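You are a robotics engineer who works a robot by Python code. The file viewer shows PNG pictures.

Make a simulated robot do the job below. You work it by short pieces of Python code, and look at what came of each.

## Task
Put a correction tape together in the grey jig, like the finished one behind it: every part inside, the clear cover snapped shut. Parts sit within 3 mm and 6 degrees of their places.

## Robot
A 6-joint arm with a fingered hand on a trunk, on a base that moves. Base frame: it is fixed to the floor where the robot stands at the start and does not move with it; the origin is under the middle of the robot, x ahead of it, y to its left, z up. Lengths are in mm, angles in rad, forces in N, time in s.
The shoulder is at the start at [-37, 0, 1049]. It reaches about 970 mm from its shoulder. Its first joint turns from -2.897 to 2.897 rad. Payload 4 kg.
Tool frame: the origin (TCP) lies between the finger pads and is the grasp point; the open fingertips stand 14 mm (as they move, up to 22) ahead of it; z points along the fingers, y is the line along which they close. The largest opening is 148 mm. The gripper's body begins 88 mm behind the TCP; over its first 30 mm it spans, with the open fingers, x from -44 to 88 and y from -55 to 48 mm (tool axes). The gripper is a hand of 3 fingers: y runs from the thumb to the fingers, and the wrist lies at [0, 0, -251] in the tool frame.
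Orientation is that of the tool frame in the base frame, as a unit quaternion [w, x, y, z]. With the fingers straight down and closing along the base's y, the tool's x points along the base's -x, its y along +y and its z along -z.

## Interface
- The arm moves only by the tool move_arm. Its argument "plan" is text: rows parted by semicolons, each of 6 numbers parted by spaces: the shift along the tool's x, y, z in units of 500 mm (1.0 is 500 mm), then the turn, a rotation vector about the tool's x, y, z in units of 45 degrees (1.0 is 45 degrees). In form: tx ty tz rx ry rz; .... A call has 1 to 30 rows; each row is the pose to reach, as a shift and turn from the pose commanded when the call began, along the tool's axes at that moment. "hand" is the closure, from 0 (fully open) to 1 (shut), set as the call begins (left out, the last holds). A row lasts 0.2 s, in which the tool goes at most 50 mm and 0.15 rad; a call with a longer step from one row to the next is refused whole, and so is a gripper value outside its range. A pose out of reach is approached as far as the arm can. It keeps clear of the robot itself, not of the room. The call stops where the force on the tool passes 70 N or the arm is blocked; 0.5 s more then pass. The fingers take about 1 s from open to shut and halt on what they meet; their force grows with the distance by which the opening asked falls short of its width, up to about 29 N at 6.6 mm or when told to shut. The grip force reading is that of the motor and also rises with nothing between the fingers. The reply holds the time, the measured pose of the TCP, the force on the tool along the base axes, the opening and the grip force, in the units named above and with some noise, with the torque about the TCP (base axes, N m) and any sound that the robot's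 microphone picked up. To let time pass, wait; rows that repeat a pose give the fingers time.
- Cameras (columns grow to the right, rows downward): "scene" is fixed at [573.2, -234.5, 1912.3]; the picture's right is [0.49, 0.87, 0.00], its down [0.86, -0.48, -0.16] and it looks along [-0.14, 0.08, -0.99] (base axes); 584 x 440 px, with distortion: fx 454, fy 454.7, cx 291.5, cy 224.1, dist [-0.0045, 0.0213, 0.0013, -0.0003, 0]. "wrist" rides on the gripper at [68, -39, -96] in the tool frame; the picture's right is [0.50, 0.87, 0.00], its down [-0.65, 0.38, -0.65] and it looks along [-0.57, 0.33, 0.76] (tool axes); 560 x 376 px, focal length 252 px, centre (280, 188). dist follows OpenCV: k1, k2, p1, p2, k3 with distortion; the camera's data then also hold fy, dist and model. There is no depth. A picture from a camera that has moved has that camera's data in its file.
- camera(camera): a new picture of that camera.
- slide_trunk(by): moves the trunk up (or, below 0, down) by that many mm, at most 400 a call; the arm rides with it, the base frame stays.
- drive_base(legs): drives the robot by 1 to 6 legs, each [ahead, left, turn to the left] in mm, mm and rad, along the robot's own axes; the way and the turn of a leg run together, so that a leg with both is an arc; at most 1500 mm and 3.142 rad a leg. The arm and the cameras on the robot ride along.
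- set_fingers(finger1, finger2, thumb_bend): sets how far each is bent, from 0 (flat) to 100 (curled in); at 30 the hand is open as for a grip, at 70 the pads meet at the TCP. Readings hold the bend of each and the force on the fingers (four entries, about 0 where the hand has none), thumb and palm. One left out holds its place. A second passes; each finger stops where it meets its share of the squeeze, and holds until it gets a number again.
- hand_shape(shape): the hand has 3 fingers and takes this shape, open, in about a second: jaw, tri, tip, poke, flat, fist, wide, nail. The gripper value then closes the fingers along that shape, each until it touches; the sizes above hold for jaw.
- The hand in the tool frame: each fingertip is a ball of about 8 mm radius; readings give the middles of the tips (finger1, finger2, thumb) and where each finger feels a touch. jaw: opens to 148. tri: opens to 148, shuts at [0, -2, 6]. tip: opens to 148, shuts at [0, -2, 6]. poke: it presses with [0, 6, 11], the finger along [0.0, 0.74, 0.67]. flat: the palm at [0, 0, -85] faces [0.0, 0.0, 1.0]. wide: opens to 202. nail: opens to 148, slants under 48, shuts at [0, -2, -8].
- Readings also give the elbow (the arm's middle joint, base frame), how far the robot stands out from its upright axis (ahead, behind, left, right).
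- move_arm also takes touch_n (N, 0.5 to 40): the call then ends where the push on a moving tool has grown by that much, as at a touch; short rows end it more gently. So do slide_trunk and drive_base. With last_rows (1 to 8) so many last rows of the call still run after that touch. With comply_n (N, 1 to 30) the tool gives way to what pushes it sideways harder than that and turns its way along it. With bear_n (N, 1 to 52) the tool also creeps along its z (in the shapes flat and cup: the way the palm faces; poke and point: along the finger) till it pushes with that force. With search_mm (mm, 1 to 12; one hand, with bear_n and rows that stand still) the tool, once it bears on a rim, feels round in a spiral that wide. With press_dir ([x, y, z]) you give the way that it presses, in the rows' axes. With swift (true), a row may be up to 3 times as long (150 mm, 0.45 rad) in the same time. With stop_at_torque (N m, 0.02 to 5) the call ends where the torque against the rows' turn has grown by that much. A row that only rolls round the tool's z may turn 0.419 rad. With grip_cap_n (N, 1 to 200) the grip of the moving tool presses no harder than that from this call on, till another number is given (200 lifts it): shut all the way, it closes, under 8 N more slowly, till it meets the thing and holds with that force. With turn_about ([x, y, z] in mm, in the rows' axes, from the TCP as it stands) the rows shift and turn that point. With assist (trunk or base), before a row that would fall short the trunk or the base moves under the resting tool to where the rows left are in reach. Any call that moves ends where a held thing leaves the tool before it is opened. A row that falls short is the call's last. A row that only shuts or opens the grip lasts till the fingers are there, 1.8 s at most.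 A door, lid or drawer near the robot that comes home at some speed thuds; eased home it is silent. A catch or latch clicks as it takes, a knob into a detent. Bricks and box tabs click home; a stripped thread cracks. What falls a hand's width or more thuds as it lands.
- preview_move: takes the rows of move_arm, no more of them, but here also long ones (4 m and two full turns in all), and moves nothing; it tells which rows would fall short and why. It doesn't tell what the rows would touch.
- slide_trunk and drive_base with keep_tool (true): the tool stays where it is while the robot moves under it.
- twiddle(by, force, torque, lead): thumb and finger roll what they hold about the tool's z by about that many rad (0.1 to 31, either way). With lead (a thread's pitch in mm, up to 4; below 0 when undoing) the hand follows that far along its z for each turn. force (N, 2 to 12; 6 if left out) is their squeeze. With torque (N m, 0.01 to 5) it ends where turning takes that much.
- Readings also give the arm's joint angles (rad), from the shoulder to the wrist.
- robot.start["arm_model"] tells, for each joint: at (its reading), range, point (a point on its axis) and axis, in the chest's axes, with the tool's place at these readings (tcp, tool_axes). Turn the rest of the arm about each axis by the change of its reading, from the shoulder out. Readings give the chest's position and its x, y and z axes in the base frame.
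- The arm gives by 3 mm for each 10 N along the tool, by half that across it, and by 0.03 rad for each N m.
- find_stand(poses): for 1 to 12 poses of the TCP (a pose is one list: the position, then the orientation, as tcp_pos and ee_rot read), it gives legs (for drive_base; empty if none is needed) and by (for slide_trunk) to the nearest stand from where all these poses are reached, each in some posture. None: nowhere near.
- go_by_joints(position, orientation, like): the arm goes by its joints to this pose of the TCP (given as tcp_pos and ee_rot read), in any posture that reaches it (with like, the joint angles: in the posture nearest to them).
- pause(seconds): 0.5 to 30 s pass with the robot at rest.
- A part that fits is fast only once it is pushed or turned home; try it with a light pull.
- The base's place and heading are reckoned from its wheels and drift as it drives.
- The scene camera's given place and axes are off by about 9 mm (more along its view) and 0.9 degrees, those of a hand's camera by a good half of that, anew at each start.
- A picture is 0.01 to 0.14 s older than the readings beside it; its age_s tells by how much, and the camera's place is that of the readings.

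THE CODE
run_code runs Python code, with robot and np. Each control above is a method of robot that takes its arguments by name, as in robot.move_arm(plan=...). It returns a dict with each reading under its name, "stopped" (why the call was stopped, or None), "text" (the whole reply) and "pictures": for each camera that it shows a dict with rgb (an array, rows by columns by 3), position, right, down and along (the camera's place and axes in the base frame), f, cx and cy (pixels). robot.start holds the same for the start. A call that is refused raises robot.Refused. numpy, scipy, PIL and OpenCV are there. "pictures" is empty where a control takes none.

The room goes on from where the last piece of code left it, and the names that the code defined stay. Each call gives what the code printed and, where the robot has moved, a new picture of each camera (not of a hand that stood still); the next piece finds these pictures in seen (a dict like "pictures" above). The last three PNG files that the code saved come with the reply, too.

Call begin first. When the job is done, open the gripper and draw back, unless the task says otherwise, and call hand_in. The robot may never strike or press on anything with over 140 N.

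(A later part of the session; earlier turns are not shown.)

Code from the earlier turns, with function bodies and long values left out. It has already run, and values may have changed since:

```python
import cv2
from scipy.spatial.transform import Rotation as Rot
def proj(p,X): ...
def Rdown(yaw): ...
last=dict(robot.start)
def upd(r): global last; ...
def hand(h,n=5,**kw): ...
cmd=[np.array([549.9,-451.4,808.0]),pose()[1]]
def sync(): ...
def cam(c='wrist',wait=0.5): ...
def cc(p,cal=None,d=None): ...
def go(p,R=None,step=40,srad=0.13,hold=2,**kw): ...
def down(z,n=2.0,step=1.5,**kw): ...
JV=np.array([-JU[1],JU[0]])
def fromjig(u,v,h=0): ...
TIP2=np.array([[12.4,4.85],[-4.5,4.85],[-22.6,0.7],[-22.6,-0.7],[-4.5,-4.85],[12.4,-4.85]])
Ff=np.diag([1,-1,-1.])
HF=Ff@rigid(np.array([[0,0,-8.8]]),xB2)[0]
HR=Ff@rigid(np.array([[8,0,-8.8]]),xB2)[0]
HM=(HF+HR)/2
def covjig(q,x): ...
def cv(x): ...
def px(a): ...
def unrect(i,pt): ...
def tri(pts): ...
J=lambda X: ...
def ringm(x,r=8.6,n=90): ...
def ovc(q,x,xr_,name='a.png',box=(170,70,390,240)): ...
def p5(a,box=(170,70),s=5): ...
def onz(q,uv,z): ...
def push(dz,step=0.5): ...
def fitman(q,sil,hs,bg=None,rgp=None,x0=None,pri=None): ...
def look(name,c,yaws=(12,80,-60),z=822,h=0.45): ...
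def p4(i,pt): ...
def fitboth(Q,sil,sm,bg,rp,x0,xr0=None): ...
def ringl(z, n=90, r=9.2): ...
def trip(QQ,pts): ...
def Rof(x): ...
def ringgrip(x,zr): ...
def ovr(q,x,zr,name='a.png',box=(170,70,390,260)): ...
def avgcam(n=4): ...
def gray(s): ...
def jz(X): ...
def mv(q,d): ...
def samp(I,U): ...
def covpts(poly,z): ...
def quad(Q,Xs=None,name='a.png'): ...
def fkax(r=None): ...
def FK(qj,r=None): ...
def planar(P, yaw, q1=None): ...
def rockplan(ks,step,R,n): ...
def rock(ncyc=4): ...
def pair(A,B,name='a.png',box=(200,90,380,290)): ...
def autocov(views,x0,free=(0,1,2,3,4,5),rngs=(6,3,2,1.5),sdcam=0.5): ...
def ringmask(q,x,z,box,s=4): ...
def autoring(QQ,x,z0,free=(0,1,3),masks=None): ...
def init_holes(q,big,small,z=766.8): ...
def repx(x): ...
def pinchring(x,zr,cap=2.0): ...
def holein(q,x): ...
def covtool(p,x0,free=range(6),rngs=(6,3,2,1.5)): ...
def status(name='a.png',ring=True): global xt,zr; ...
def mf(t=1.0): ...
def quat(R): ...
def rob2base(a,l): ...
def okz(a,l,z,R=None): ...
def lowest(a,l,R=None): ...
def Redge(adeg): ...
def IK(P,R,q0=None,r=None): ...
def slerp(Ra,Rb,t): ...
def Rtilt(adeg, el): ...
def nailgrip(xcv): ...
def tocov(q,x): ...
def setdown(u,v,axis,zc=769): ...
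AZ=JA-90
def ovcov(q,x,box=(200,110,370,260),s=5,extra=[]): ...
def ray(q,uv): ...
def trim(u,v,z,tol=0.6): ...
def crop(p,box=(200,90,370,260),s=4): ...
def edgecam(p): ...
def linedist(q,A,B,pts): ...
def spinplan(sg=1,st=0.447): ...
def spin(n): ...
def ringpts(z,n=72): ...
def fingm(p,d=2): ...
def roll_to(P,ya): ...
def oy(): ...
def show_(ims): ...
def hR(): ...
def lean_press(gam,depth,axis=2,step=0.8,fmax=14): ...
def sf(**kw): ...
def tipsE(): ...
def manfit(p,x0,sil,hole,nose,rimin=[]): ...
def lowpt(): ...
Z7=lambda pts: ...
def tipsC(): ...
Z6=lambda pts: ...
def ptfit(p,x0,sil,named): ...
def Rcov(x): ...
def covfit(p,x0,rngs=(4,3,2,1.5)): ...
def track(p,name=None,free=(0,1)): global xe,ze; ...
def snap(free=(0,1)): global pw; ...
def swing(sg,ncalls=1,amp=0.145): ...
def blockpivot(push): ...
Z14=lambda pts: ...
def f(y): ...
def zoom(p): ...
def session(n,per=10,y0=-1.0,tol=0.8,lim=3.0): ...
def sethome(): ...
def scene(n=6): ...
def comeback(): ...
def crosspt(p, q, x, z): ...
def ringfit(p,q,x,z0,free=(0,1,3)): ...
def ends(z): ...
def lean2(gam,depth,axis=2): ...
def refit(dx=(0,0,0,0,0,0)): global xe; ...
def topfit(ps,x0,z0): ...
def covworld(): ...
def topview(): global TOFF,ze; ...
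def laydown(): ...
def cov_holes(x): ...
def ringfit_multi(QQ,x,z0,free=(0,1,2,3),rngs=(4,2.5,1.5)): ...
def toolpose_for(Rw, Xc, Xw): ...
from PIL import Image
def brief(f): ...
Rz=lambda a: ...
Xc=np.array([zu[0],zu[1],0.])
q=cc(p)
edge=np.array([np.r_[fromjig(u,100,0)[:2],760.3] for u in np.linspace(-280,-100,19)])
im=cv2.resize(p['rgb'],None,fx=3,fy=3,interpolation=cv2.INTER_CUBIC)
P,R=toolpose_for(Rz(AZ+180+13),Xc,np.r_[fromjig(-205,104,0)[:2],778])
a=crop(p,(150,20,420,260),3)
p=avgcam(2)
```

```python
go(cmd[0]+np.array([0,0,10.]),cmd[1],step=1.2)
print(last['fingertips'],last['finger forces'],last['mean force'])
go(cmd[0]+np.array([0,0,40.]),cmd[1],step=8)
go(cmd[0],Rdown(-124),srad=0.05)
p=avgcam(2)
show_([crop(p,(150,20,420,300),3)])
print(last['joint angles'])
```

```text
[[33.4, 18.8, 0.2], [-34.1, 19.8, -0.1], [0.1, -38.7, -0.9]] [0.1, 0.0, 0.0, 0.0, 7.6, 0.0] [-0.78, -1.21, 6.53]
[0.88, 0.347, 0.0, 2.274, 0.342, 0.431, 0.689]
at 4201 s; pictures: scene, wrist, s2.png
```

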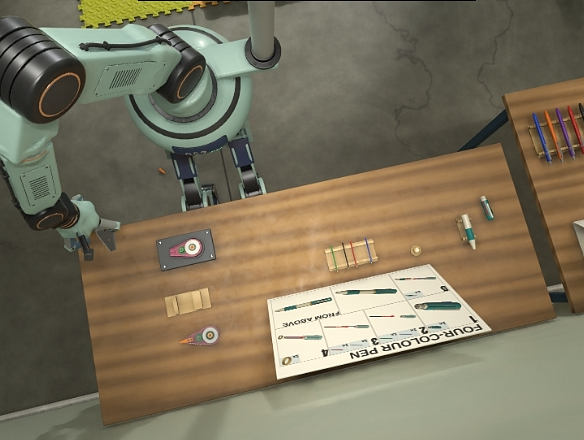

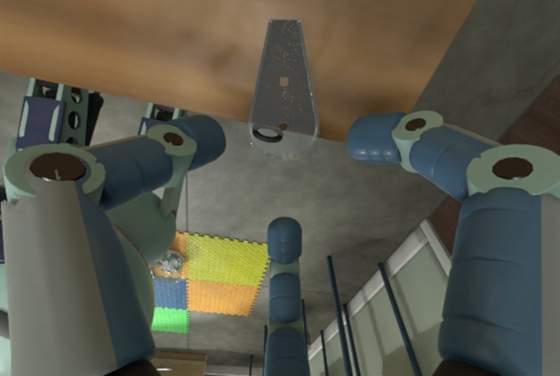

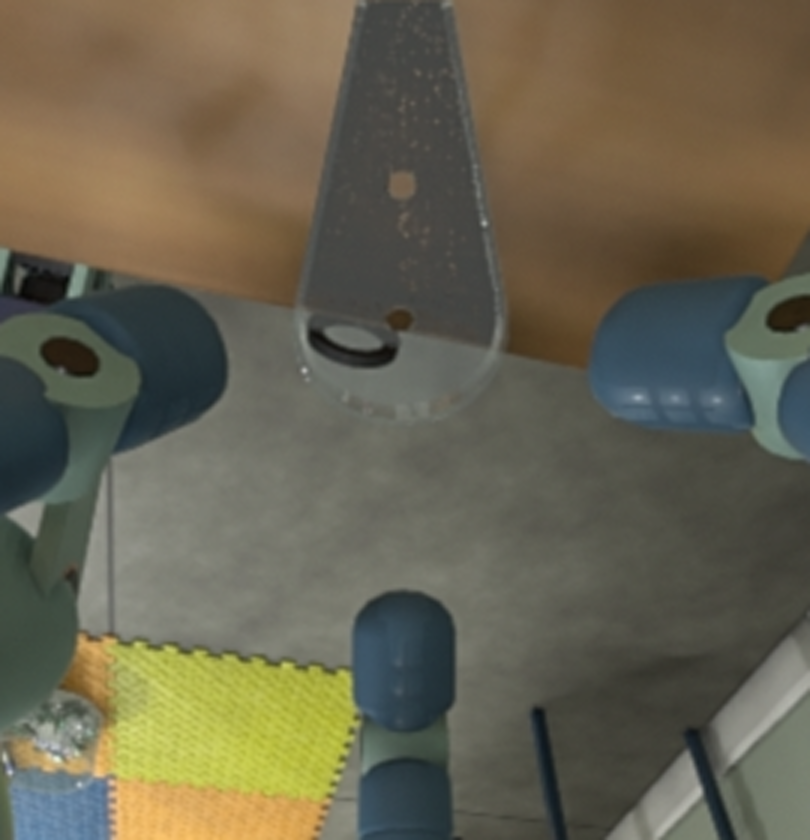

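```python
COVPOSE_T=cmd[0].copy(),cmd[1].copy()
go(cmd[0]+np.array([0,0,100.]),cmd[1],step=30)
ps=cam('scene')
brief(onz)
for px in [(162,171),(82,28),(190,8),(200,5),(192,210),(255,195),(185,190),(215,205)]:
    X=onz(ps,px,3)
    b=np.array([67,-231.]); h=-0.292
    Rb=np.array([[np.cos(h),np.sin(h)],[-np.sin(h),np.cos(h)]])
    print(px,X,Rb@(np.ravel(X)[:2]-b))
Image.fromarray(crop(ps,(60,0,330,260),4)).save('a.png')
print(last['text'][-500:])
```

```text
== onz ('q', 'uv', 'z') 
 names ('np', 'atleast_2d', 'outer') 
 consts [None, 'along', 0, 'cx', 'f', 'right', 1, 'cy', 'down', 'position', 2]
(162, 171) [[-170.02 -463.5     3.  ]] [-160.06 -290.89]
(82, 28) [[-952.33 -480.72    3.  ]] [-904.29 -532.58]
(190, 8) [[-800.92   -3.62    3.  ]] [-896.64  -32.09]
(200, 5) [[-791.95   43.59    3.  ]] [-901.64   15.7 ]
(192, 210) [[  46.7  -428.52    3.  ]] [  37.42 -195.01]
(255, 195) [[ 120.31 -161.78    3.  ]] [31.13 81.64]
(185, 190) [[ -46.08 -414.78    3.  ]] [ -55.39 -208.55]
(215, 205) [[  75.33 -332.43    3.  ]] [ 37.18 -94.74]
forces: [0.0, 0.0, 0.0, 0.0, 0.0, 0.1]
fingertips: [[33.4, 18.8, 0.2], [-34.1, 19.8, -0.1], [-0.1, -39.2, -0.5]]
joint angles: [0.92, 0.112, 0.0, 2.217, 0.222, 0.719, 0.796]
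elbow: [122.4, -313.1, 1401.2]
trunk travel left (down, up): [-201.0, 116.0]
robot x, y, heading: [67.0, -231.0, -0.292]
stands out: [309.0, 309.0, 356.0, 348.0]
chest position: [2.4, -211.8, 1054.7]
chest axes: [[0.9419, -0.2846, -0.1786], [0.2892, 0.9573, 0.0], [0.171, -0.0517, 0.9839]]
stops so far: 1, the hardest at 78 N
at 4203 s; pictures: scene, wrist, a.png
```

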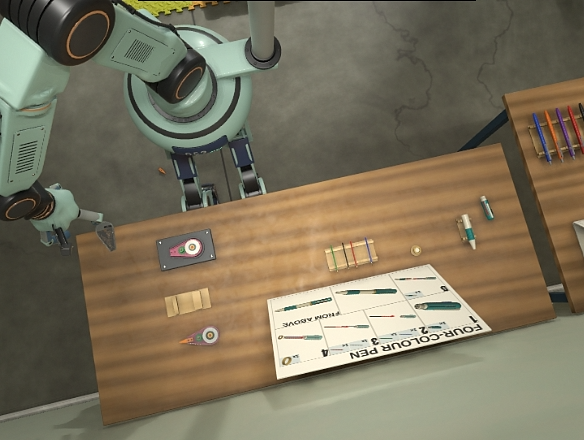

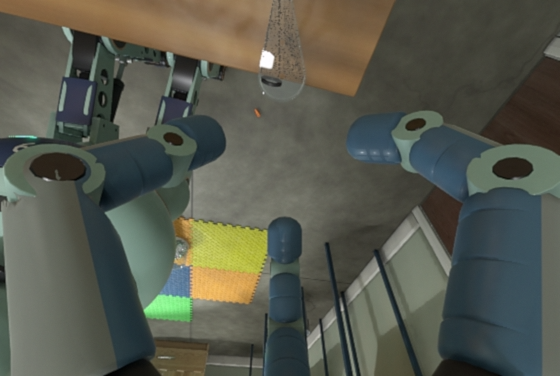

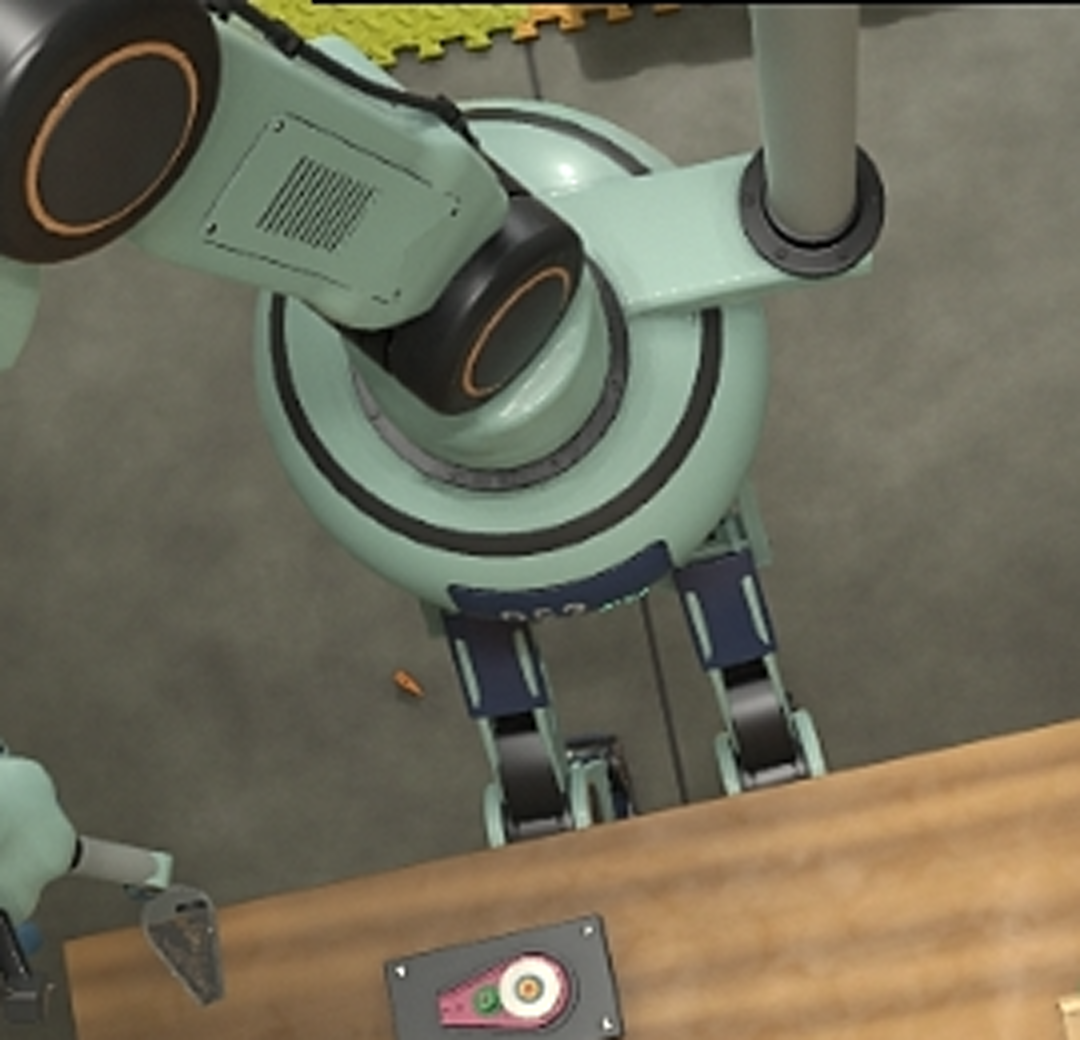

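```python
r=robot.drive_base(legs=[[-320,0,0]]); upd(r); sync()
print(r['text'])
```

```text
time_s: 4205.0
tcp_pos: [-135.5, -465.7, 915.6]
ee_rot: [-0.002, 0.955, -0.296, 0.001]
ft_force: [-0.3, 0.7, -0.1]
torque: [-0.01, -0.01, -0.01]
gripper_width: 61.8
gripper_force: 0.1
shape: nail
bend: [54.0, 54.0, 46.0]
finger forces: [0.0, 0.0, 0.1, 0.0, 0.1, 0.0]
fingertips: [[33.4, 18.8, 0.2], [-34.1, 19.8, -0.1], [-0.1, -39.2, -0.5]]
joint angles: [0.92, 0.112, 0.0, 2.218, 0.222, 0.719, 0.794]
elbow: [-195.4, -218.1, 1404.0]
trunk travel left (down, up): [-201.0, 116.0]
robot x, y, heading: [-248.1, -139.6, -0.298]
stands out: [309.0, 309.0, 356.0, 348.0]
chest position: [-313.6, -115.8, 1054.2]
chest axes: [[0.9413, -0.2866, -0.1783], [0.2913, 0.9566, 0.0], [0.1706, -0.0519, 0.984]]
stops so far: 1, the hardest at 78 N
at 4205 s; pictures: scene, wrist
```

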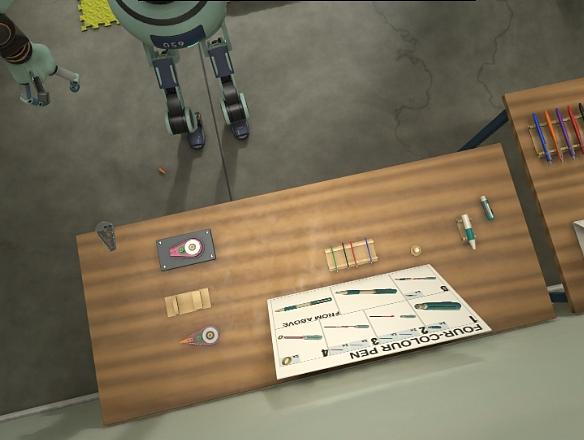

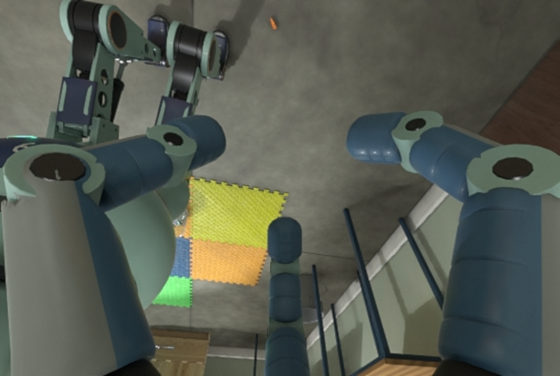

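```python
r=robot.slide_trunk(by=-200); upd(r); sync()
print(r['text'])
```

```text
time_s: 4207.9
tcp_pos: [-135.6, -464.4, 715.1]
ee_rot: [-0.002, 0.955, -0.296, 0.001]
ft_force: [0.3, 0.7, -0.1]
torque: [0.02, 0.0, 0.0]
gripper_width: 61.8
gripper_force: 0.1
shape: nail
bend: [54.0, 54.0, 46.0]
finger forces: [0.0, 0.0, 0.0, 0.0, 0.0, 0.0]
fingertips: [[33.4, 18.8, 0.2], [-34.1, 19.8, -0.1], [-0.1, -39.2, -0.5]]
joint angles: [1.004, 0.054, 0.0, 2.269, 0.321, 0.714, 0.639]
elbow: [-160.8, -214.6, 1204.2]
trunk travel left (down, up): [-1.0, 316.0]
robot x, y, heading: [-248.5, -139.4, -0.298]
stands out: [309.0, 307.0, 356.0, 348.0]
chest position: [-288.8, -123.8, 858.1]
chest axes: [[0.9281, -0.2826, -0.2424], [0.2913, 0.9566, 0.0001], [0.2319, -0.0707, 0.9702]]
stops so far: 1, the hardest at 78 N
at 4208 s; pictures: scene, wrist
```

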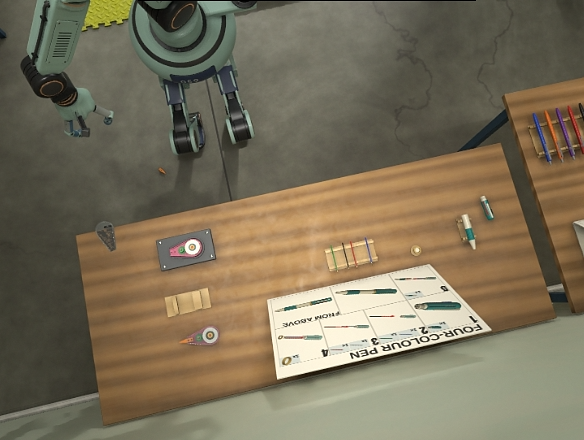

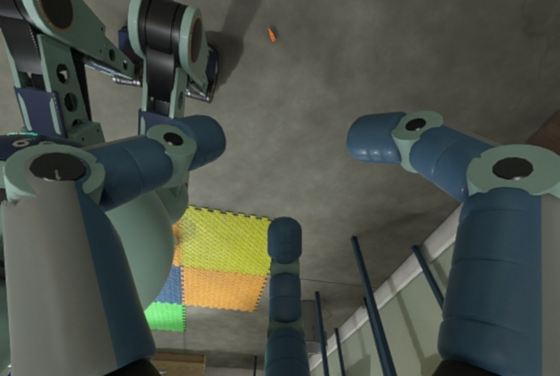

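```python
def orange(p,box=None):
    a=p['rgb'].astype(int)
    m=((a[...,0]-a[...,2])>60)&((a[...,0]-a[...,1])>35)
    if box is not None:
        mm=np.zeros_like(m); mm[box[1]:box[3],box[0]:box[2]]=True; m&=mm
    ys,xs=np.nonzero(m)
    return np.c_[xs,ys]
p=avgcam(2); q=cc(p)
uv=orange(p,(240,10,310,60)); X=onz(q,uv,3); print(len(uv),X.mean(0))
TIPF=X.mean(0)
def prev(P,R):
    dp=cmd[1].T@(np.array(P)-cmd[0]); rv=Rot.from_matrix(cmd[1].T@R).as_rotvec()
    return robot.preview_move(plan=' '.join('%.4f'%v for v in np.r_[dp/500,rv/(np.pi/4)]))['text']
for z in (300,100,30,10,0):
    print(z,prev([TIPF[0],TIPF[1],z],cmd[1])[:300])
```

```text
51 [-192.92 -437.63    3.  ]
300 every row is in reach
fingertips at the last pose, as now bent (base frame): [[-177.0, -473.0, 300.0], [-233.0, -436.0, 300.0], [-172.0, -406.0, 300.0]]
100 every row is in reach
fingertips at the last pose, as now bent (base frame): [[-177.0, -473.0, 100.0], [-234.0, -436.0, 100.0], [-172.0, -406.0, 100.0]]
30 would fall short: row 1 (row 1: the arm would meet the robot's body; short by 31.0 mm and 0.0 rad; no clear posture reaches the last pose from here; it does with the base 71.0 mm ahead and 71.0 to the left; with assist the robot looks for a place from which the rows are in reach)
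fingertips at the l
10 would fall short: row 1 (row 1: the arm would meet the robot's body; short by 51.0 mm and 0.0 rad; no clear posture reaches the last pose from here; with assist the robot looks for a place from which the rows are in reach)
fingertips at the last pose, as now bent (base frame): [[-177.0, -473.0, 10.0
0 would fall short: row 1 (row 1: the arm would meet the robot's body; short by 58.0 mm and 0.0 rad; no clear posture reaches the last pose from here; with assist the robot looks for a place from which the rows are in reach)
fingertips at the last pose, as now bent (base frame): [[-177.0, -473.0, 0.0]
at 4208 s; pictures: scene, wrist
```

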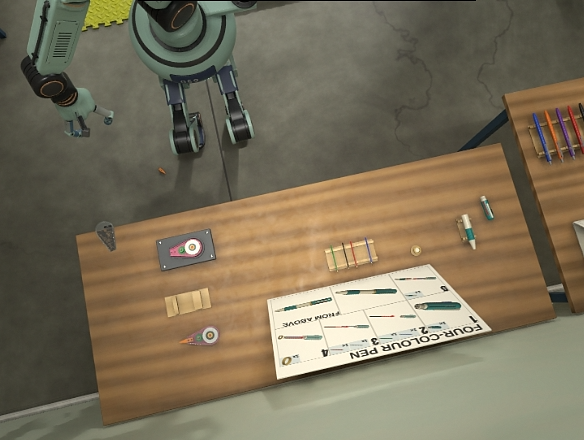

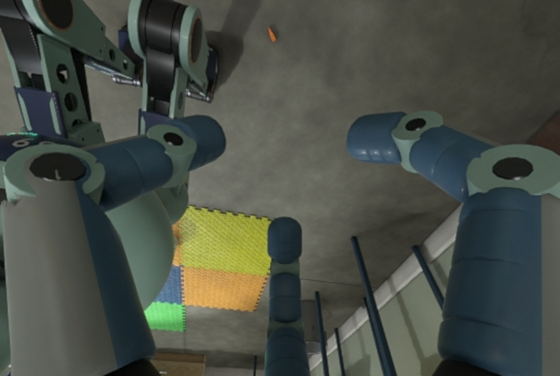

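```python
go([-175,-465,450],cmd[1],step=35)
go([-175,-465,250],cmd[1],step=25)
print(last['joint angles'],last['stopped'])
p=avgcam(2); q=cc(p)
uv=orange(p); X=onz(q,uv,3); print(len(uv),X.mean(0),X.std(0))
TIPF=X.mean(0)
def torob(X):
    bx,by,h=last['robot x, y, heading']
    return np.array([[np.cos(h),np.sin(h)],[-np.sin(h),np.cos(h)]])@(np.array(X[:2])-[bx,by])
def fromrob(a,l):
    bx,by,h=last['robot x, y, heading']
    return np.array([bx,by])+np.array([[np.cos(h),-np.sin(h)],[np.sin(h),np.cos(h)]])@np.array([a,l])
print(torob(TIPF))
import re
def short(P,R):
    t=prev(P,R)
    if t.startswith('every'): return 0,''
    m=re.search(r'short by ([\d.]+) mm',t); why=re.search(r'row 1: ([^;]*);',t)
    return float(m.group(1)),why.group(1)[:22]
for a in (100,140,180,220):
    print(a,[ (l,)+short(np.r_[fromrob(a,l),0],cmd[1]) for l in (-260,-280,-300,-320,-340)])
```

```text
[0.857, 1.337, 0.0, 1.857, 2.409, 0.281, -1.396] None
1783 [-1280.23    44.6      3.  ] [436.37 302.44   0.  ]
[-1040.28  -127.03]
100 [(-260, 92.0, 'the arm would meet the'), (-280, 72.0, 'the arm would meet the'), (-300, 35.0, 'the arm would meet the'), (-320, 14.0, 'joint 2 at its end (1 '), (-340, 19.0, 'joint 2 at its end (1 ')]
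140 [(-260, 62.0, 'the arm would meet the'), (-280, 3.0, 'joint 2 at its end (1 '), (-300, 7.0, 'joint 2 at its end (1 '), (-320, 12.0, 'joint 2 at its end (1 '), (-340, 18.0, 'joint 2 at its end (1 ')]
180 [(-260, 0, ''), (-280, 3.0, 'joint 2 at its end (1 '), (-300, 8.0, 'joint 2 at its end (1 '), (-320, 14.0, 'joint 2 at its end (1 '), (-340, 20.0, 'joint 2 at its end (1 ')]
220 [(-260, 0, ''), (-280, 7.0, 'joint 2 at its end (1 '), (-300, 12.0, 'joint 2 at its end (1 '), (-320, 19.0, 'joint 2 at its end (1 '), (-340, 26.0, 'joint 2 at its end (1 ')]
at 4213 s; pictures: scene, wrist
```

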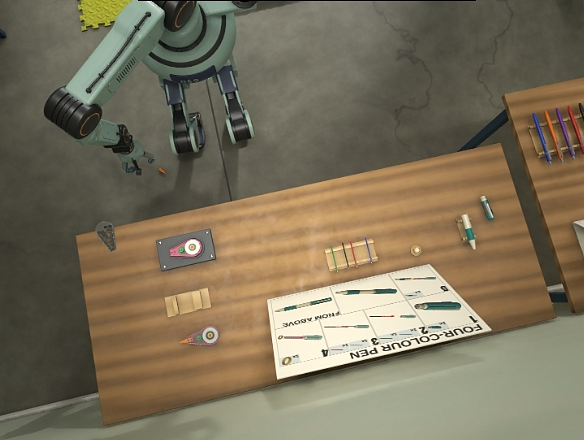

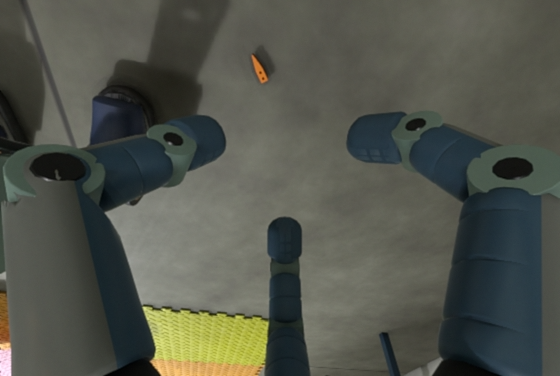

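```python
uv=orange(p,(235,40,290,100)); X=onz(q,uv,3); print(len(uv),X.mean(0))
TIPF=X.mean(0); print(torob(TIPF))
U,S,Vt=np.linalg.svd(X[:,:2]-TIPF[:2]); print(np.degrees(np.arctan2(Vt[0,1],Vt[0,0])),np.ptp((X[:,:2]-TIPF[:2])@Vt[0]))
for a in (170,190,210,230,250):
    print(a,[ (l,)+tuple(short(np.r_[fromrob(a,l),-10],cmd[1]))[:1] for l in (-180,-200,-220,-235,-250,-265)])
Image.fromarray(crop(p,(230,35,290,100),10)).save('a.png')
```

```text
205 [-195.8  -436.54    3.  ]
[ 137.62 -268.57]
-159.64888335804312 35.01574817724976
170 [(-180, 123.0), (-200, 112.0), (-220, 90.0), (-235, 71.0), (-250, 29.0), (-265, 10.0)]
190 [(-180, 115.0), (-200, 93.0), (-220, 64.0), (-235, 10.0), (-250, 7.0), (-265, 10.0)]
210 [(-180, 96.0), (-200, 60.0), (-220, 9.0), (-235, 5.0), (-250, 8.0), (-265, 12.0)]
230 [(-180, 68.0), (-200, 9.0), (-220, 4.0), (-235, 7.0), (-250, 11.0), (-265, 14.0)]
250 [(-180, 0), (-200, 0), (-220, 6.0), (-235, 10.0), (-250, 13.0), (-265, 18.0)]
at 4213 s; pictures: scene, wrist, a.png
```

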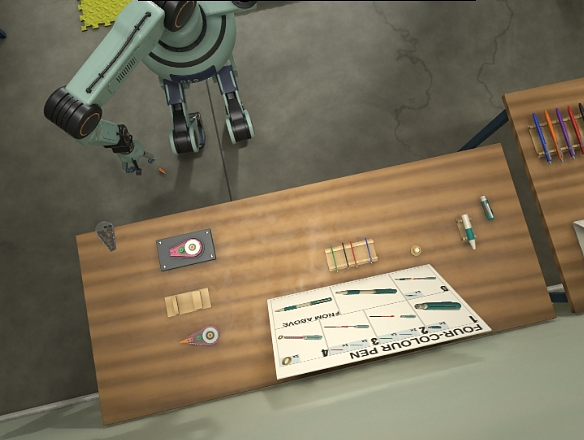

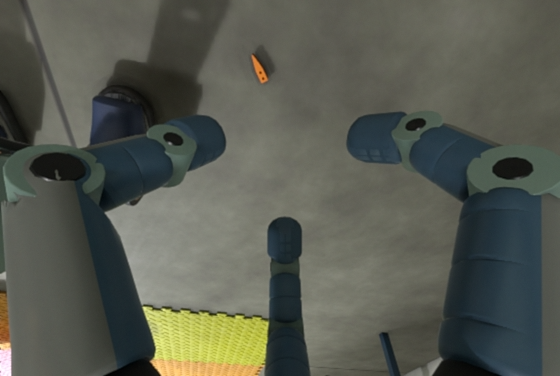

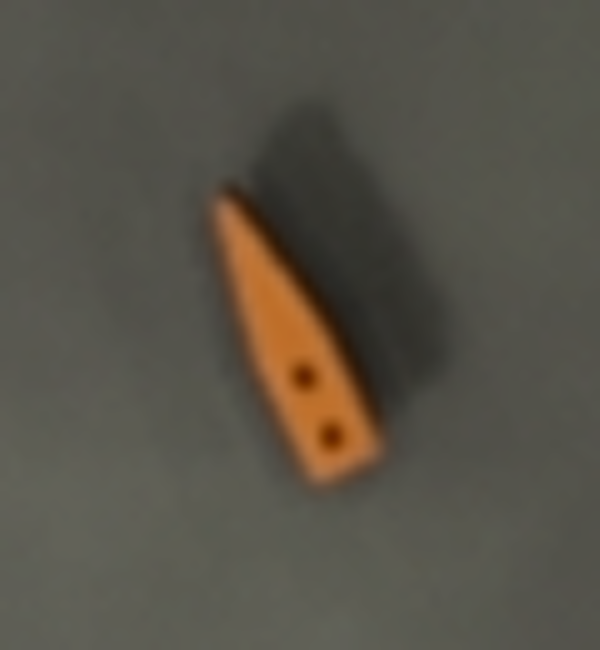

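```python
r=robot.drive_base(legs=[[-112,-78,0]]); upd(r); sync()
print(last['robot x, y, heading'],last['tcp_pos'],last['stopped'],last['joint angles'],last['trunk travel left (down, up)'])
import types
fs=[(v.__code__.co_filename,k) for k,v in globals().items() if isinstance(v,types.FunctionType) and v.__code__.co_filename.startswith('code')]
print(sorted(fs,key=lambda t:int(re.sub(r'\D','',t[0]) or 0)))
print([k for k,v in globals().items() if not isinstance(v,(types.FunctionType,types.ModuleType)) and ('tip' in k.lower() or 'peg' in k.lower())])
```

```text
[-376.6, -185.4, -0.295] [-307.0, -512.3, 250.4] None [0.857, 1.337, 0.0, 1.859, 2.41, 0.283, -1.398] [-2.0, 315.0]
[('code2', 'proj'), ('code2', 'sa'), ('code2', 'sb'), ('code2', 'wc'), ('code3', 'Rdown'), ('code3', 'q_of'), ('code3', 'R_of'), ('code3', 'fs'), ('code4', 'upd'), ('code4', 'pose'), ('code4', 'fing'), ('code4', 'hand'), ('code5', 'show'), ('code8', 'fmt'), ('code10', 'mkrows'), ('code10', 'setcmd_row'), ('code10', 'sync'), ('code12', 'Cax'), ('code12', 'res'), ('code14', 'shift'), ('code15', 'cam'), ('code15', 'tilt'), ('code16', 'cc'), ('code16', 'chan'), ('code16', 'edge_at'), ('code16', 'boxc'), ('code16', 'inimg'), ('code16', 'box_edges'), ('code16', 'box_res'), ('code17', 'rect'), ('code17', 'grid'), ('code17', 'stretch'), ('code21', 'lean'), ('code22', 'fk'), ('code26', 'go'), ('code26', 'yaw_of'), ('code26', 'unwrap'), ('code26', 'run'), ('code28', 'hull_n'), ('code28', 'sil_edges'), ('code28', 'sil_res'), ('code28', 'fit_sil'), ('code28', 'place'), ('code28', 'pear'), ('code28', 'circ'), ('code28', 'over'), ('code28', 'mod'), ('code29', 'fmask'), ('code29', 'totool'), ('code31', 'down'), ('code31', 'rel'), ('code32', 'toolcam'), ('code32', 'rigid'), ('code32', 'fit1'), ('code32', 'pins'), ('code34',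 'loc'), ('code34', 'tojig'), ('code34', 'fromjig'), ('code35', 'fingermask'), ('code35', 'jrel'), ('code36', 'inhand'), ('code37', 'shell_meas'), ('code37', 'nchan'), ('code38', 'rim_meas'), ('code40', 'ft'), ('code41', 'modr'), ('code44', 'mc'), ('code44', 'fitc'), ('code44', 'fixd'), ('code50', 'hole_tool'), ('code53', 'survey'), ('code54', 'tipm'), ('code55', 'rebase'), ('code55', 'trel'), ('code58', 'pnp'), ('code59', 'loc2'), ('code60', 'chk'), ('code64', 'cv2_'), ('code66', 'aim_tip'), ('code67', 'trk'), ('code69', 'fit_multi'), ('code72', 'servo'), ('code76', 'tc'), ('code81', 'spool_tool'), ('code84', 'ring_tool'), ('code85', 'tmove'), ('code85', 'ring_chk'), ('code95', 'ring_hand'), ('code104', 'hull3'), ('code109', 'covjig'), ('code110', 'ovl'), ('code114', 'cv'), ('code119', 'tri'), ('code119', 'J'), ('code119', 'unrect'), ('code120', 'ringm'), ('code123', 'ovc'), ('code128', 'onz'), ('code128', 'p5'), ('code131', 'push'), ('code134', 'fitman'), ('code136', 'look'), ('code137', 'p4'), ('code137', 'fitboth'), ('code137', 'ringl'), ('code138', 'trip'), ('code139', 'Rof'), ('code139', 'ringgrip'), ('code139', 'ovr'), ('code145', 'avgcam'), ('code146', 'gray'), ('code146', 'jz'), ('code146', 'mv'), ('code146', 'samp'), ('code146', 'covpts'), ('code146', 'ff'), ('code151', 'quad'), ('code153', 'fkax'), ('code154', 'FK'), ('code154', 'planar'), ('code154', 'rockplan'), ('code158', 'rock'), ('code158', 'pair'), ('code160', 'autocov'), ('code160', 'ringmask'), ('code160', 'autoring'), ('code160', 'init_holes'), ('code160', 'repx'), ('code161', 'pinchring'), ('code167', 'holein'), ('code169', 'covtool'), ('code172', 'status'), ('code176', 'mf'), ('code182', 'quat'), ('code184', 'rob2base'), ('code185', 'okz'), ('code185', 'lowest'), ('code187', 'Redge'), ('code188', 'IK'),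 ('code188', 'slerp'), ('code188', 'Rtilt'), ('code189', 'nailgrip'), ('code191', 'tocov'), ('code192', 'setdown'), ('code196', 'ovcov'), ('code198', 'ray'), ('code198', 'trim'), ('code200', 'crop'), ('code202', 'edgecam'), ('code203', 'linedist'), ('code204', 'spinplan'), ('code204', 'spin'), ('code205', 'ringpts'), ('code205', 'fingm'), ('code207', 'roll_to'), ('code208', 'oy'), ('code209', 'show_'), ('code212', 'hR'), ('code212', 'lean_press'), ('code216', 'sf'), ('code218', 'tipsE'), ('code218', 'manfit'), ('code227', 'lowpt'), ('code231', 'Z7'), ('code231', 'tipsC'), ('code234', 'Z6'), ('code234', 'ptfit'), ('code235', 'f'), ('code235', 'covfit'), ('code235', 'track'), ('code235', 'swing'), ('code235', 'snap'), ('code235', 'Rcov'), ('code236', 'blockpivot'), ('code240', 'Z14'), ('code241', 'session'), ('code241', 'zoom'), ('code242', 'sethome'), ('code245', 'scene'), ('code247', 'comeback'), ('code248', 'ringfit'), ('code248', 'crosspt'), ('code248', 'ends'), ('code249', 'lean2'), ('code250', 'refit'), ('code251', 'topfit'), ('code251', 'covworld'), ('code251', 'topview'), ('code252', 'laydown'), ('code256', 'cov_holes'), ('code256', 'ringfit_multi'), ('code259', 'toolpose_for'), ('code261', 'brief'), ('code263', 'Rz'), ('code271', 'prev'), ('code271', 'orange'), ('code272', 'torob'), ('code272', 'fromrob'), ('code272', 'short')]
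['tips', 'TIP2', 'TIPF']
at 4215 s; pictures: scene, wrist
```

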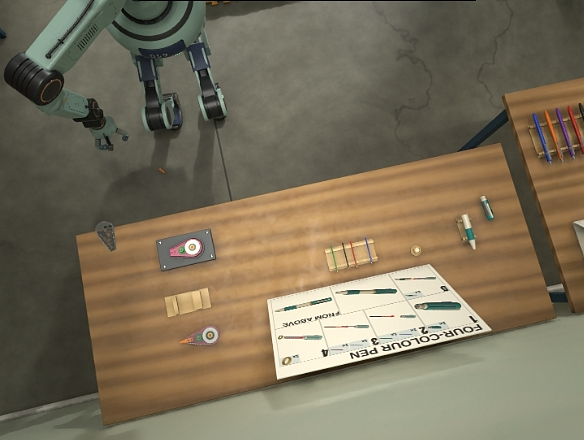

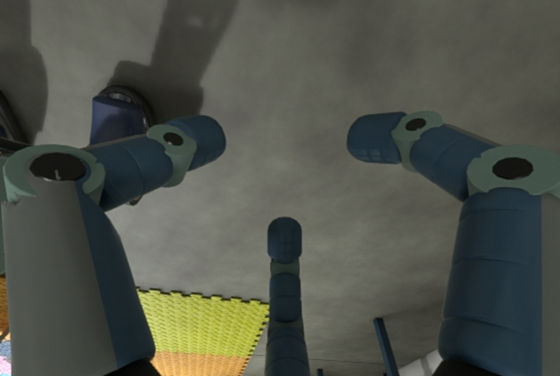

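```python
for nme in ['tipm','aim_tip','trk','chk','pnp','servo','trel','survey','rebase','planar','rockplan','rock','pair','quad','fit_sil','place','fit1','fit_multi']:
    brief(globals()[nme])
print(TIP2)
go([TIPF[0]-8,TIPF[1]-5,200],cmd[1],step=20)
print(last['joint angles'],last['stopped'])
```

```text
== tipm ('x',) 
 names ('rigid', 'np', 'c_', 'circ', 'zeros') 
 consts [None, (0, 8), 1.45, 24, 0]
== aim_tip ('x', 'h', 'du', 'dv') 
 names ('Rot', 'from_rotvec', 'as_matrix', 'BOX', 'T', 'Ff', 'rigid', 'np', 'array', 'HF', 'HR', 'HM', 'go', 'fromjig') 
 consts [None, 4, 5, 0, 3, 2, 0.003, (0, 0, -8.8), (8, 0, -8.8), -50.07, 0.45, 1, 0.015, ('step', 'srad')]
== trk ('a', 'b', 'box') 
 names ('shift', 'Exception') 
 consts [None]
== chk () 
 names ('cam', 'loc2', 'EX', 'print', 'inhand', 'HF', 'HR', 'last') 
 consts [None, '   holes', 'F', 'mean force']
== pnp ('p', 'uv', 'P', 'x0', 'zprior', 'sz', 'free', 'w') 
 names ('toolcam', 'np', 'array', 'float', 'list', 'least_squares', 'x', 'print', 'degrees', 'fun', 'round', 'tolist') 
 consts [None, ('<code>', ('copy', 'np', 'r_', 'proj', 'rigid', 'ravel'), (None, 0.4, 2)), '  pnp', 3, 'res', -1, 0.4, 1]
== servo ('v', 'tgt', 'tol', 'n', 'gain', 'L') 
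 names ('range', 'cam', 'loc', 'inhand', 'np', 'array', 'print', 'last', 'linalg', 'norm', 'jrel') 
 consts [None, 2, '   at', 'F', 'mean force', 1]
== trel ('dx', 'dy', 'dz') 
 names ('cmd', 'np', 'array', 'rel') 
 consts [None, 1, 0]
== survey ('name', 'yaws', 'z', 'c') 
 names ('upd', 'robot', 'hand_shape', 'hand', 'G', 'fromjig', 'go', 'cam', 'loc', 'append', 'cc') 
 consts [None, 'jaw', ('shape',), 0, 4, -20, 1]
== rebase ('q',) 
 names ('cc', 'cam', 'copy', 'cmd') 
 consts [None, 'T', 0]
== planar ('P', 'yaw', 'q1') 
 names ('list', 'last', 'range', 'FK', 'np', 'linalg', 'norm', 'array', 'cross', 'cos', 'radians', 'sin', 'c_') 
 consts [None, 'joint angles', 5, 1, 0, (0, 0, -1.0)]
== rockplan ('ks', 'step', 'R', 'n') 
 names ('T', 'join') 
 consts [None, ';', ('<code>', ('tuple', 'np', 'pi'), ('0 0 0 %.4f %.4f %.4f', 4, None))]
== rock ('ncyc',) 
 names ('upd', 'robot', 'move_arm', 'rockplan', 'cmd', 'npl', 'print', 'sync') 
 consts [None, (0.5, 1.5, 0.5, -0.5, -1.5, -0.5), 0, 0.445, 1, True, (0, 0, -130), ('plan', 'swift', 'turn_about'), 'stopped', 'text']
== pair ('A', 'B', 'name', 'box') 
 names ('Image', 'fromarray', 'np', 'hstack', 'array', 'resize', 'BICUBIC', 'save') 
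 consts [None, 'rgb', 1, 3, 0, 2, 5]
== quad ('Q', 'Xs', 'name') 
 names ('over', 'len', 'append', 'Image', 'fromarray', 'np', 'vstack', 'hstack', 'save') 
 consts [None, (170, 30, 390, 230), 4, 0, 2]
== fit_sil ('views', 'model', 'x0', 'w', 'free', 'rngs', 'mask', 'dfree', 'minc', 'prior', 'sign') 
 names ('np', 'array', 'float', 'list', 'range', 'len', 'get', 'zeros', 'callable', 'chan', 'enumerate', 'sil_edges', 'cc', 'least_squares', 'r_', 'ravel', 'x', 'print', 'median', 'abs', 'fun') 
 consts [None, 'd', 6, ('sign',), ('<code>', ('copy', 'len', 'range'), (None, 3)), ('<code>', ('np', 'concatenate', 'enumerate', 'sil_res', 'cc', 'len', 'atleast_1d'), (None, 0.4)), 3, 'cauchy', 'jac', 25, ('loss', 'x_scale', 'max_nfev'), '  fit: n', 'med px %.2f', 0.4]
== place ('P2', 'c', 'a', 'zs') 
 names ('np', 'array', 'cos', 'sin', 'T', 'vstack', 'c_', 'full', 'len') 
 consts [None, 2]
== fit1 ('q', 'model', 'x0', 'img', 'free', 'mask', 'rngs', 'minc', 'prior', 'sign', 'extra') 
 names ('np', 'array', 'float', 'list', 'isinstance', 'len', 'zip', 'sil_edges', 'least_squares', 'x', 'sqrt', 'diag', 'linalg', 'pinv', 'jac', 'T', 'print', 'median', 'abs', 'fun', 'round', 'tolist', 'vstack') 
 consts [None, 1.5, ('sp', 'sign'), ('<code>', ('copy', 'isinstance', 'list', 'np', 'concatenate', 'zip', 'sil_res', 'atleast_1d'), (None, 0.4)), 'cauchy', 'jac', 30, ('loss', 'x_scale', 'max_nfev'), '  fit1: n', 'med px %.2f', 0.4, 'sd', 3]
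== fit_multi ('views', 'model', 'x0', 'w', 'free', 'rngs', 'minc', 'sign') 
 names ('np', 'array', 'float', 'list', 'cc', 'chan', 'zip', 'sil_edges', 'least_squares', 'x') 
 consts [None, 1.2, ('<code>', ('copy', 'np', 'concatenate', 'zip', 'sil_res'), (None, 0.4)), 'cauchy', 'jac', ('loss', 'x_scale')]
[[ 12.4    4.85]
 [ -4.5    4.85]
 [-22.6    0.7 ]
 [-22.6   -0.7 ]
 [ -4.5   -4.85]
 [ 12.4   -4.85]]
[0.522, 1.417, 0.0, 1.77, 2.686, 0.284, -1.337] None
at 4217 s; pictures: scene, wrist
```

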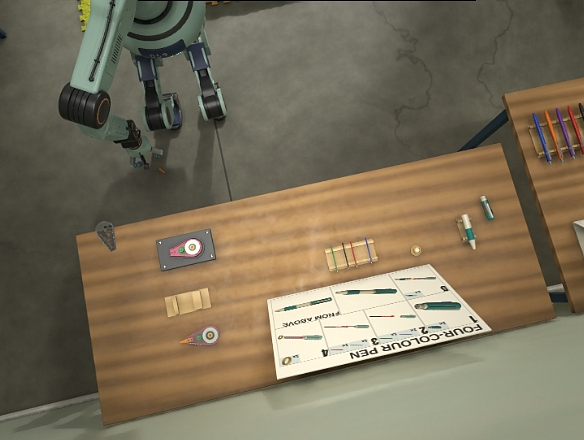

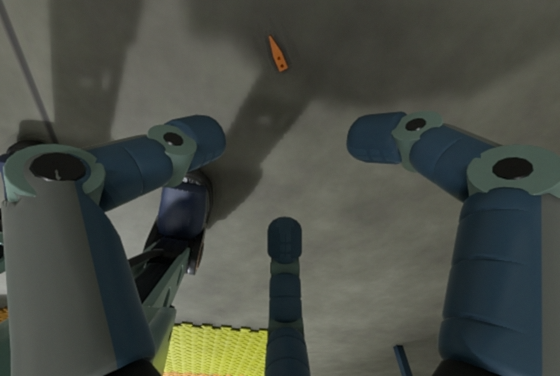

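```python
print(HF,HR,HM,Ff)
qj=np.array(last['joint angles']); like=qj.copy(); like[4]-=np.pi; like[5]*=-1; like[6]+=np.pi
print(like)
r=robot.go_by_joints(position=list(map(float,cmd[0]+[0,0,20])),orientation=list(map(float,quat(cmd[1]))),like=list(map(float,like))); upd(r); sync()
print(last['joint angles'],last['stopped'],last['tcp_pos'])
```

```text
[ 3.29 -4.69 -0.74] [11.24 -5.34 -1.4 ] [ 7.27 -5.02 -1.07] [[ 1.  0.  0.]
 [ 0. -1.  0.]
 [ 0.  0. -1.]]
[ 0.52  1.42  0.    1.77 -0.46 -0.28  1.8 ]
[0.524, 1.382, 0.0, 1.808, -0.45, -0.288, 1.801] None [-203.5, -440.8, 220.3]
at 4221 s; pictures: scene, wrist
```

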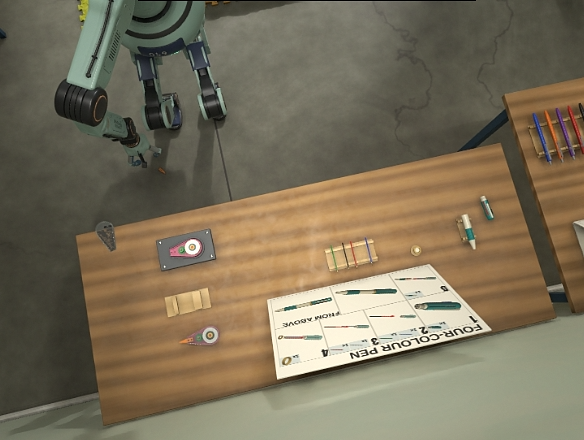

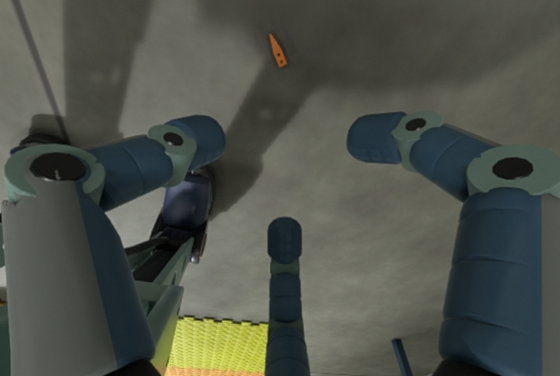

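```python
def tippose(p,z=8.8,box=None,c=None):
    q=cc(p); uv=orange(p,box); X=onz(q,uv,z)[:,:2]
    if c is not None: X=X[np.linalg.norm(X-c[:2],axis=1)<30]
    m=X.mean(0); U,S,Vt=np.linalg.svd(X-m,full_matrices=False); a=Vt[0]; s=(X-m)@a
    if np.mean(s**3)>0: a=-a; s=-s
    return m,np.degrees(np.arctan2(a[1],a[0])),s.min(),s.max(),len(X)
p=avgcam(2); m,az,s0,s1,n=tippose(p,box=(240,15,320,100)); print(m,az,s0,s1,n)
for yaw in (az-90,az+90):
    print(yaw,IK(np.r_[m,0],Rdown(yaw)),short(np.r_[m,-5],Rdown(yaw)))
```

```text
[-194.52 -437.89] -159.5613205854443 -18.09712454637015 14.04950616981268 219
-249.5613205854443 (array([ 0.44,  2.04,  0.  ,  0.82, -2.07, -0.12,  5.7 ]), np.float64(4.435521817511079e-15)) (107.0, 'joint 6 at its end (1 ')
-69.56132058544429 (array([ 0.44,  2.04,  0.  ,  0.82, -2.07, -0.12,  2.56]), np.float64(6.3678516936335486e-15)) (76.0, 'the arm would meet the')
at 4221 s; pictures: scene, wrist
```

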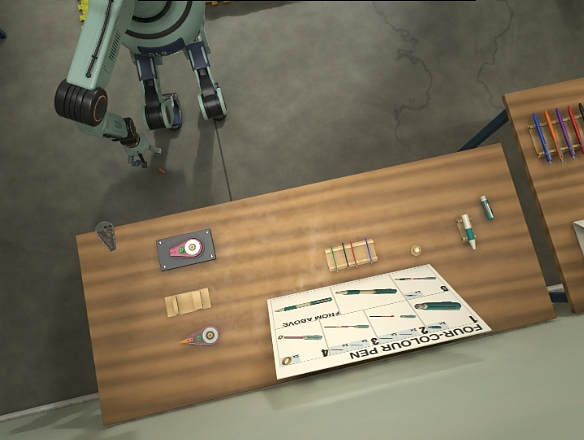

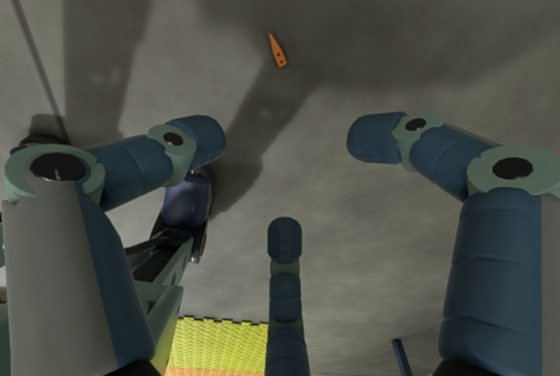

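```python
print(prev(np.r_[m,-5],Rdown(-69.6)))
print(torob(m))
for yaw in (-69.6,-100,-129.6,-160,-190,-249.6):
    print(yaw,[short(np.r_[m,z],Rdown(yaw)) for z in (100,40,0)])
for a,l in ((260,-190),(270,-180),(290,-150),(310,-110),(250,-210),(265,-200)):
    print(a,l,short(np.r_[fromrob(a,l),-3],Rdown(-69.6)))
```

```text
would fall short: row 1 (row 1: the arm would meet the robot's body; short by 76.0 mm and 0.332 rad; no clear posture reaches the last pose from here; with assist the robot looks for a place from which the rows are in reach)
fingertips at the last pose, as now bent (base frame): [[-156.0, -444.0, -5.0], [-220.0, -469.0, -5.0], [-208.0, -402.0, -5.0]]
[ 248.04 -188.31]
-69.6 [(0, ''), (37.0, 'the arm would meet the'), (71.0, 'the arm would meet the')]
-100 [(0, ''), (3.0, 'the arm would meet the'), (0, '')]
-129.6 [(0, ''), (0, ''), (18.0, 'joint 6 at its end (1 ')]
-160 [(0, ''), (48.0, 'the arm would meet the'), (88.0, 'the arm would meet the')]
-190 [(0, ''), (53.0, 'the arm would meet the'), (92.0, 'the arm would meet the')]
-249.6 [(52.0, 'joint 6 at its end (1 '), (81.0, 'joint 6 at its end (1 '), (104.0, 'joint 6 at its end (1 ')]
260 -190 (60.0, 'the arm would meet the')
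270 -180 (55.0, 'the arm would meet the')
290 -150 (43.0, 'the arm would meet the')
310 -110 (20.0, 'joint 6 at its end (1 ')
250 -210 (56.0, 'the arm would meet the')
265 -200 (28.0, 'the arm would meet the')
at 4221 s; pictures: scene, wrist
```

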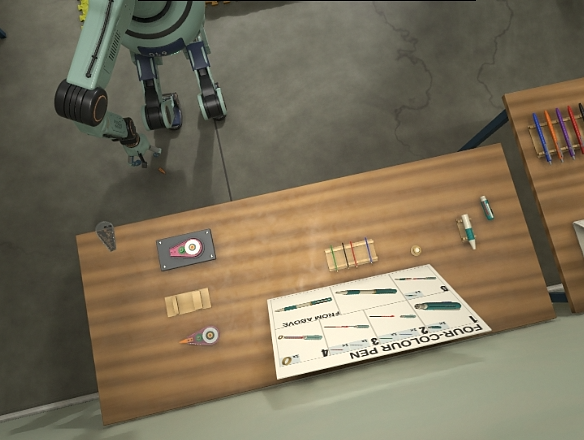

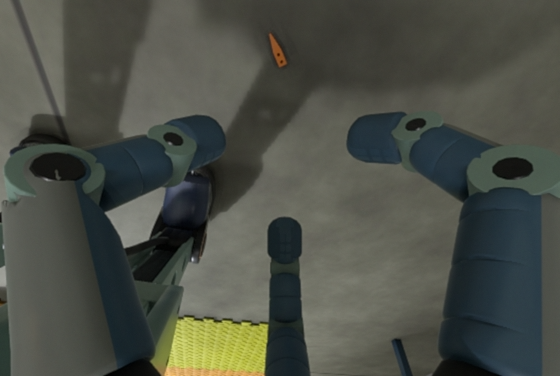

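```python
Rg=Rdown(-249.6)
qq,e=IK(np.r_[m,180],Rg,q0=[0.5,1.45,0,1.7,2.6,0.28,0.9]); print(qq,e)
r=robot.go_by_joints(position=[float(m[0]),float(m[1]),180.],orientation=list(map(float,quat(Rg))),like=list(map(float,qq))); upd(r); sync()
print(last['joint angles'],last['stopped'],last['tcp_pos'])
print([short(np.r_[m,z],Rg) for z in (100,40,0,-8)])
```

```text
[0.49 1.48 0.   1.67 2.68 0.26 0.89] 3.3233196567081373e-12
[0.489, 1.482, 0.0, 1.672, 2.667, 0.253, 0.902] None [-195.1, -439.5, 179.9]
[(0, ''), (10.0, 'the arm would meet the'), (51.0, 'the arm would meet the'), (57.0, 'the arm would meet the')]
at 4225 s; pictures: scene, wrist
```

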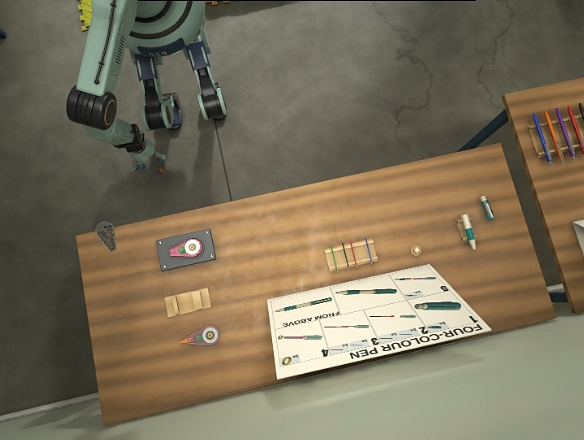

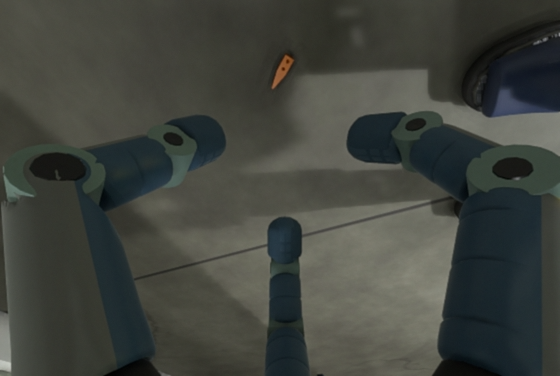

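```python
hand(0.8,5); print(last['gripper_width'],last['fingertips'])
for yaw in (-249.6,-69.6):
  print('yaw',yaw)
  for a in (190,220,250,280,310):
    print(a,[ (l,)+(lambda s:(s[0],s[1][:7]))(short(np.r_[fromrob(a,l),-3],Rdown(yaw))) for l in (-130,-160,-190,-210,-230,-250,-270)])
```

```text
29.3 [[18.8, 10.8, -9.2], [-19.7, 11.9, -8.1], [0.2, -23.4, -8.0]]
yaw -249.6
190 [(-130, 108.0, 'the arm'), (-160, 100.0, 'the arm'), (-190, 94.0, 'the arm'), (-210, 85.0, 'the arm'), (-230, 60.0, 'the arm'), (-250, 7.0, 'joint 2'), (-270, 12.0, 'joint 2')]
220 [(-130, 99.0, 'the arm'), (-160, 92.0, 'the arm'), (-190, 76.0, 'the arm'), (-210, 54.0, 'the arm'), (-230, 3.0, 'joint 2'), (-250, 8.0, 'joint 2'), (-270, 14.0, 'joint 2')]
250 [(-130, 94.0, 'the arm'), (-160, 75.0, 'the arm'), (-190, 0, ''), (-210, 0, ''), (-230, 7.0, 'joint 2'), (-250, 11.0, 'joint 2'), (-270, 17.0, 'joint 2')]
280 [(-130, 74.0, 'the arm'), (-160, 0, ''), (-190, 4.0, 'joint 2'), (-210, 8.0, 'joint 2'), (-230, 12.0, 'joint 2'), (-250, 17.0, 'joint 2'), (-270, 24.0, 'joint 2')]
310 [(-130, 19.0, 'joint 6'), (-160, 22.0, 'joint 6'), (-190, 26.0, 'joint 6'), (-210, 30.0, 'joint 6'), (-230, 35.0, 'joint 6'), (-250, 42.0, 'joint 6'), (-270, 45.0, 'joint 6')]
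yaw -69.6
190 [(-130, 111.0, 'the arm'), (-160, 100.0, 'the arm'), (-190, 95.0, 'the arm'), (-210, 71.0, 'the arm'), (-230, 69.0, 'joint 6'), (-250, 77.0, 'joint 6'), (-270, 83.0, 'joint 6')]
220 [(-130, 97.0, 'the arm'), (-160, 88.0, 'the arm'), (-190, 68.0, 'the arm'), (-210, 69.0, 'joint 6'), (-230, 76.0, 'joint 6'), (-250, 81.0, 'joint 6'), (-270, 88.0, 'joint 6')]
250 [(-130, 80.0, 'the arm'), (-160, 70.0, 'the arm'), (-190, 71.0, 'joint 6'), (-210, 77.0, 'joint 6'), (-230, 81.0, 'joint 6'), (-250, 87.0, 'joint 6'), (-270, 96.0, 'joint 6')]
280 [(-130, 72.0, 'joint 6'), (-160, 76.0, 'joint 6'), (-190, 81.0, 'joint 6'), (-210, 84.0, 'joint 6'), (-230, 91.0, 'joint 6'), (-250, 97.0, 'joint 6'), (-270, 104.0, 'joint 6')]
310 [(-130, 85.0, 'joint 6'), (-160, 88.0, 'joint 6'), (-190, 93.0, 'joint 6'), (-210, 97.0, 'joint 6'), (-230, 102.0, 'joint 6'), (-250, 108.0, 'joint 6'), (-270, 115.0, 'joint 6')]
at 4227 s; pictures: scene, wrist
```

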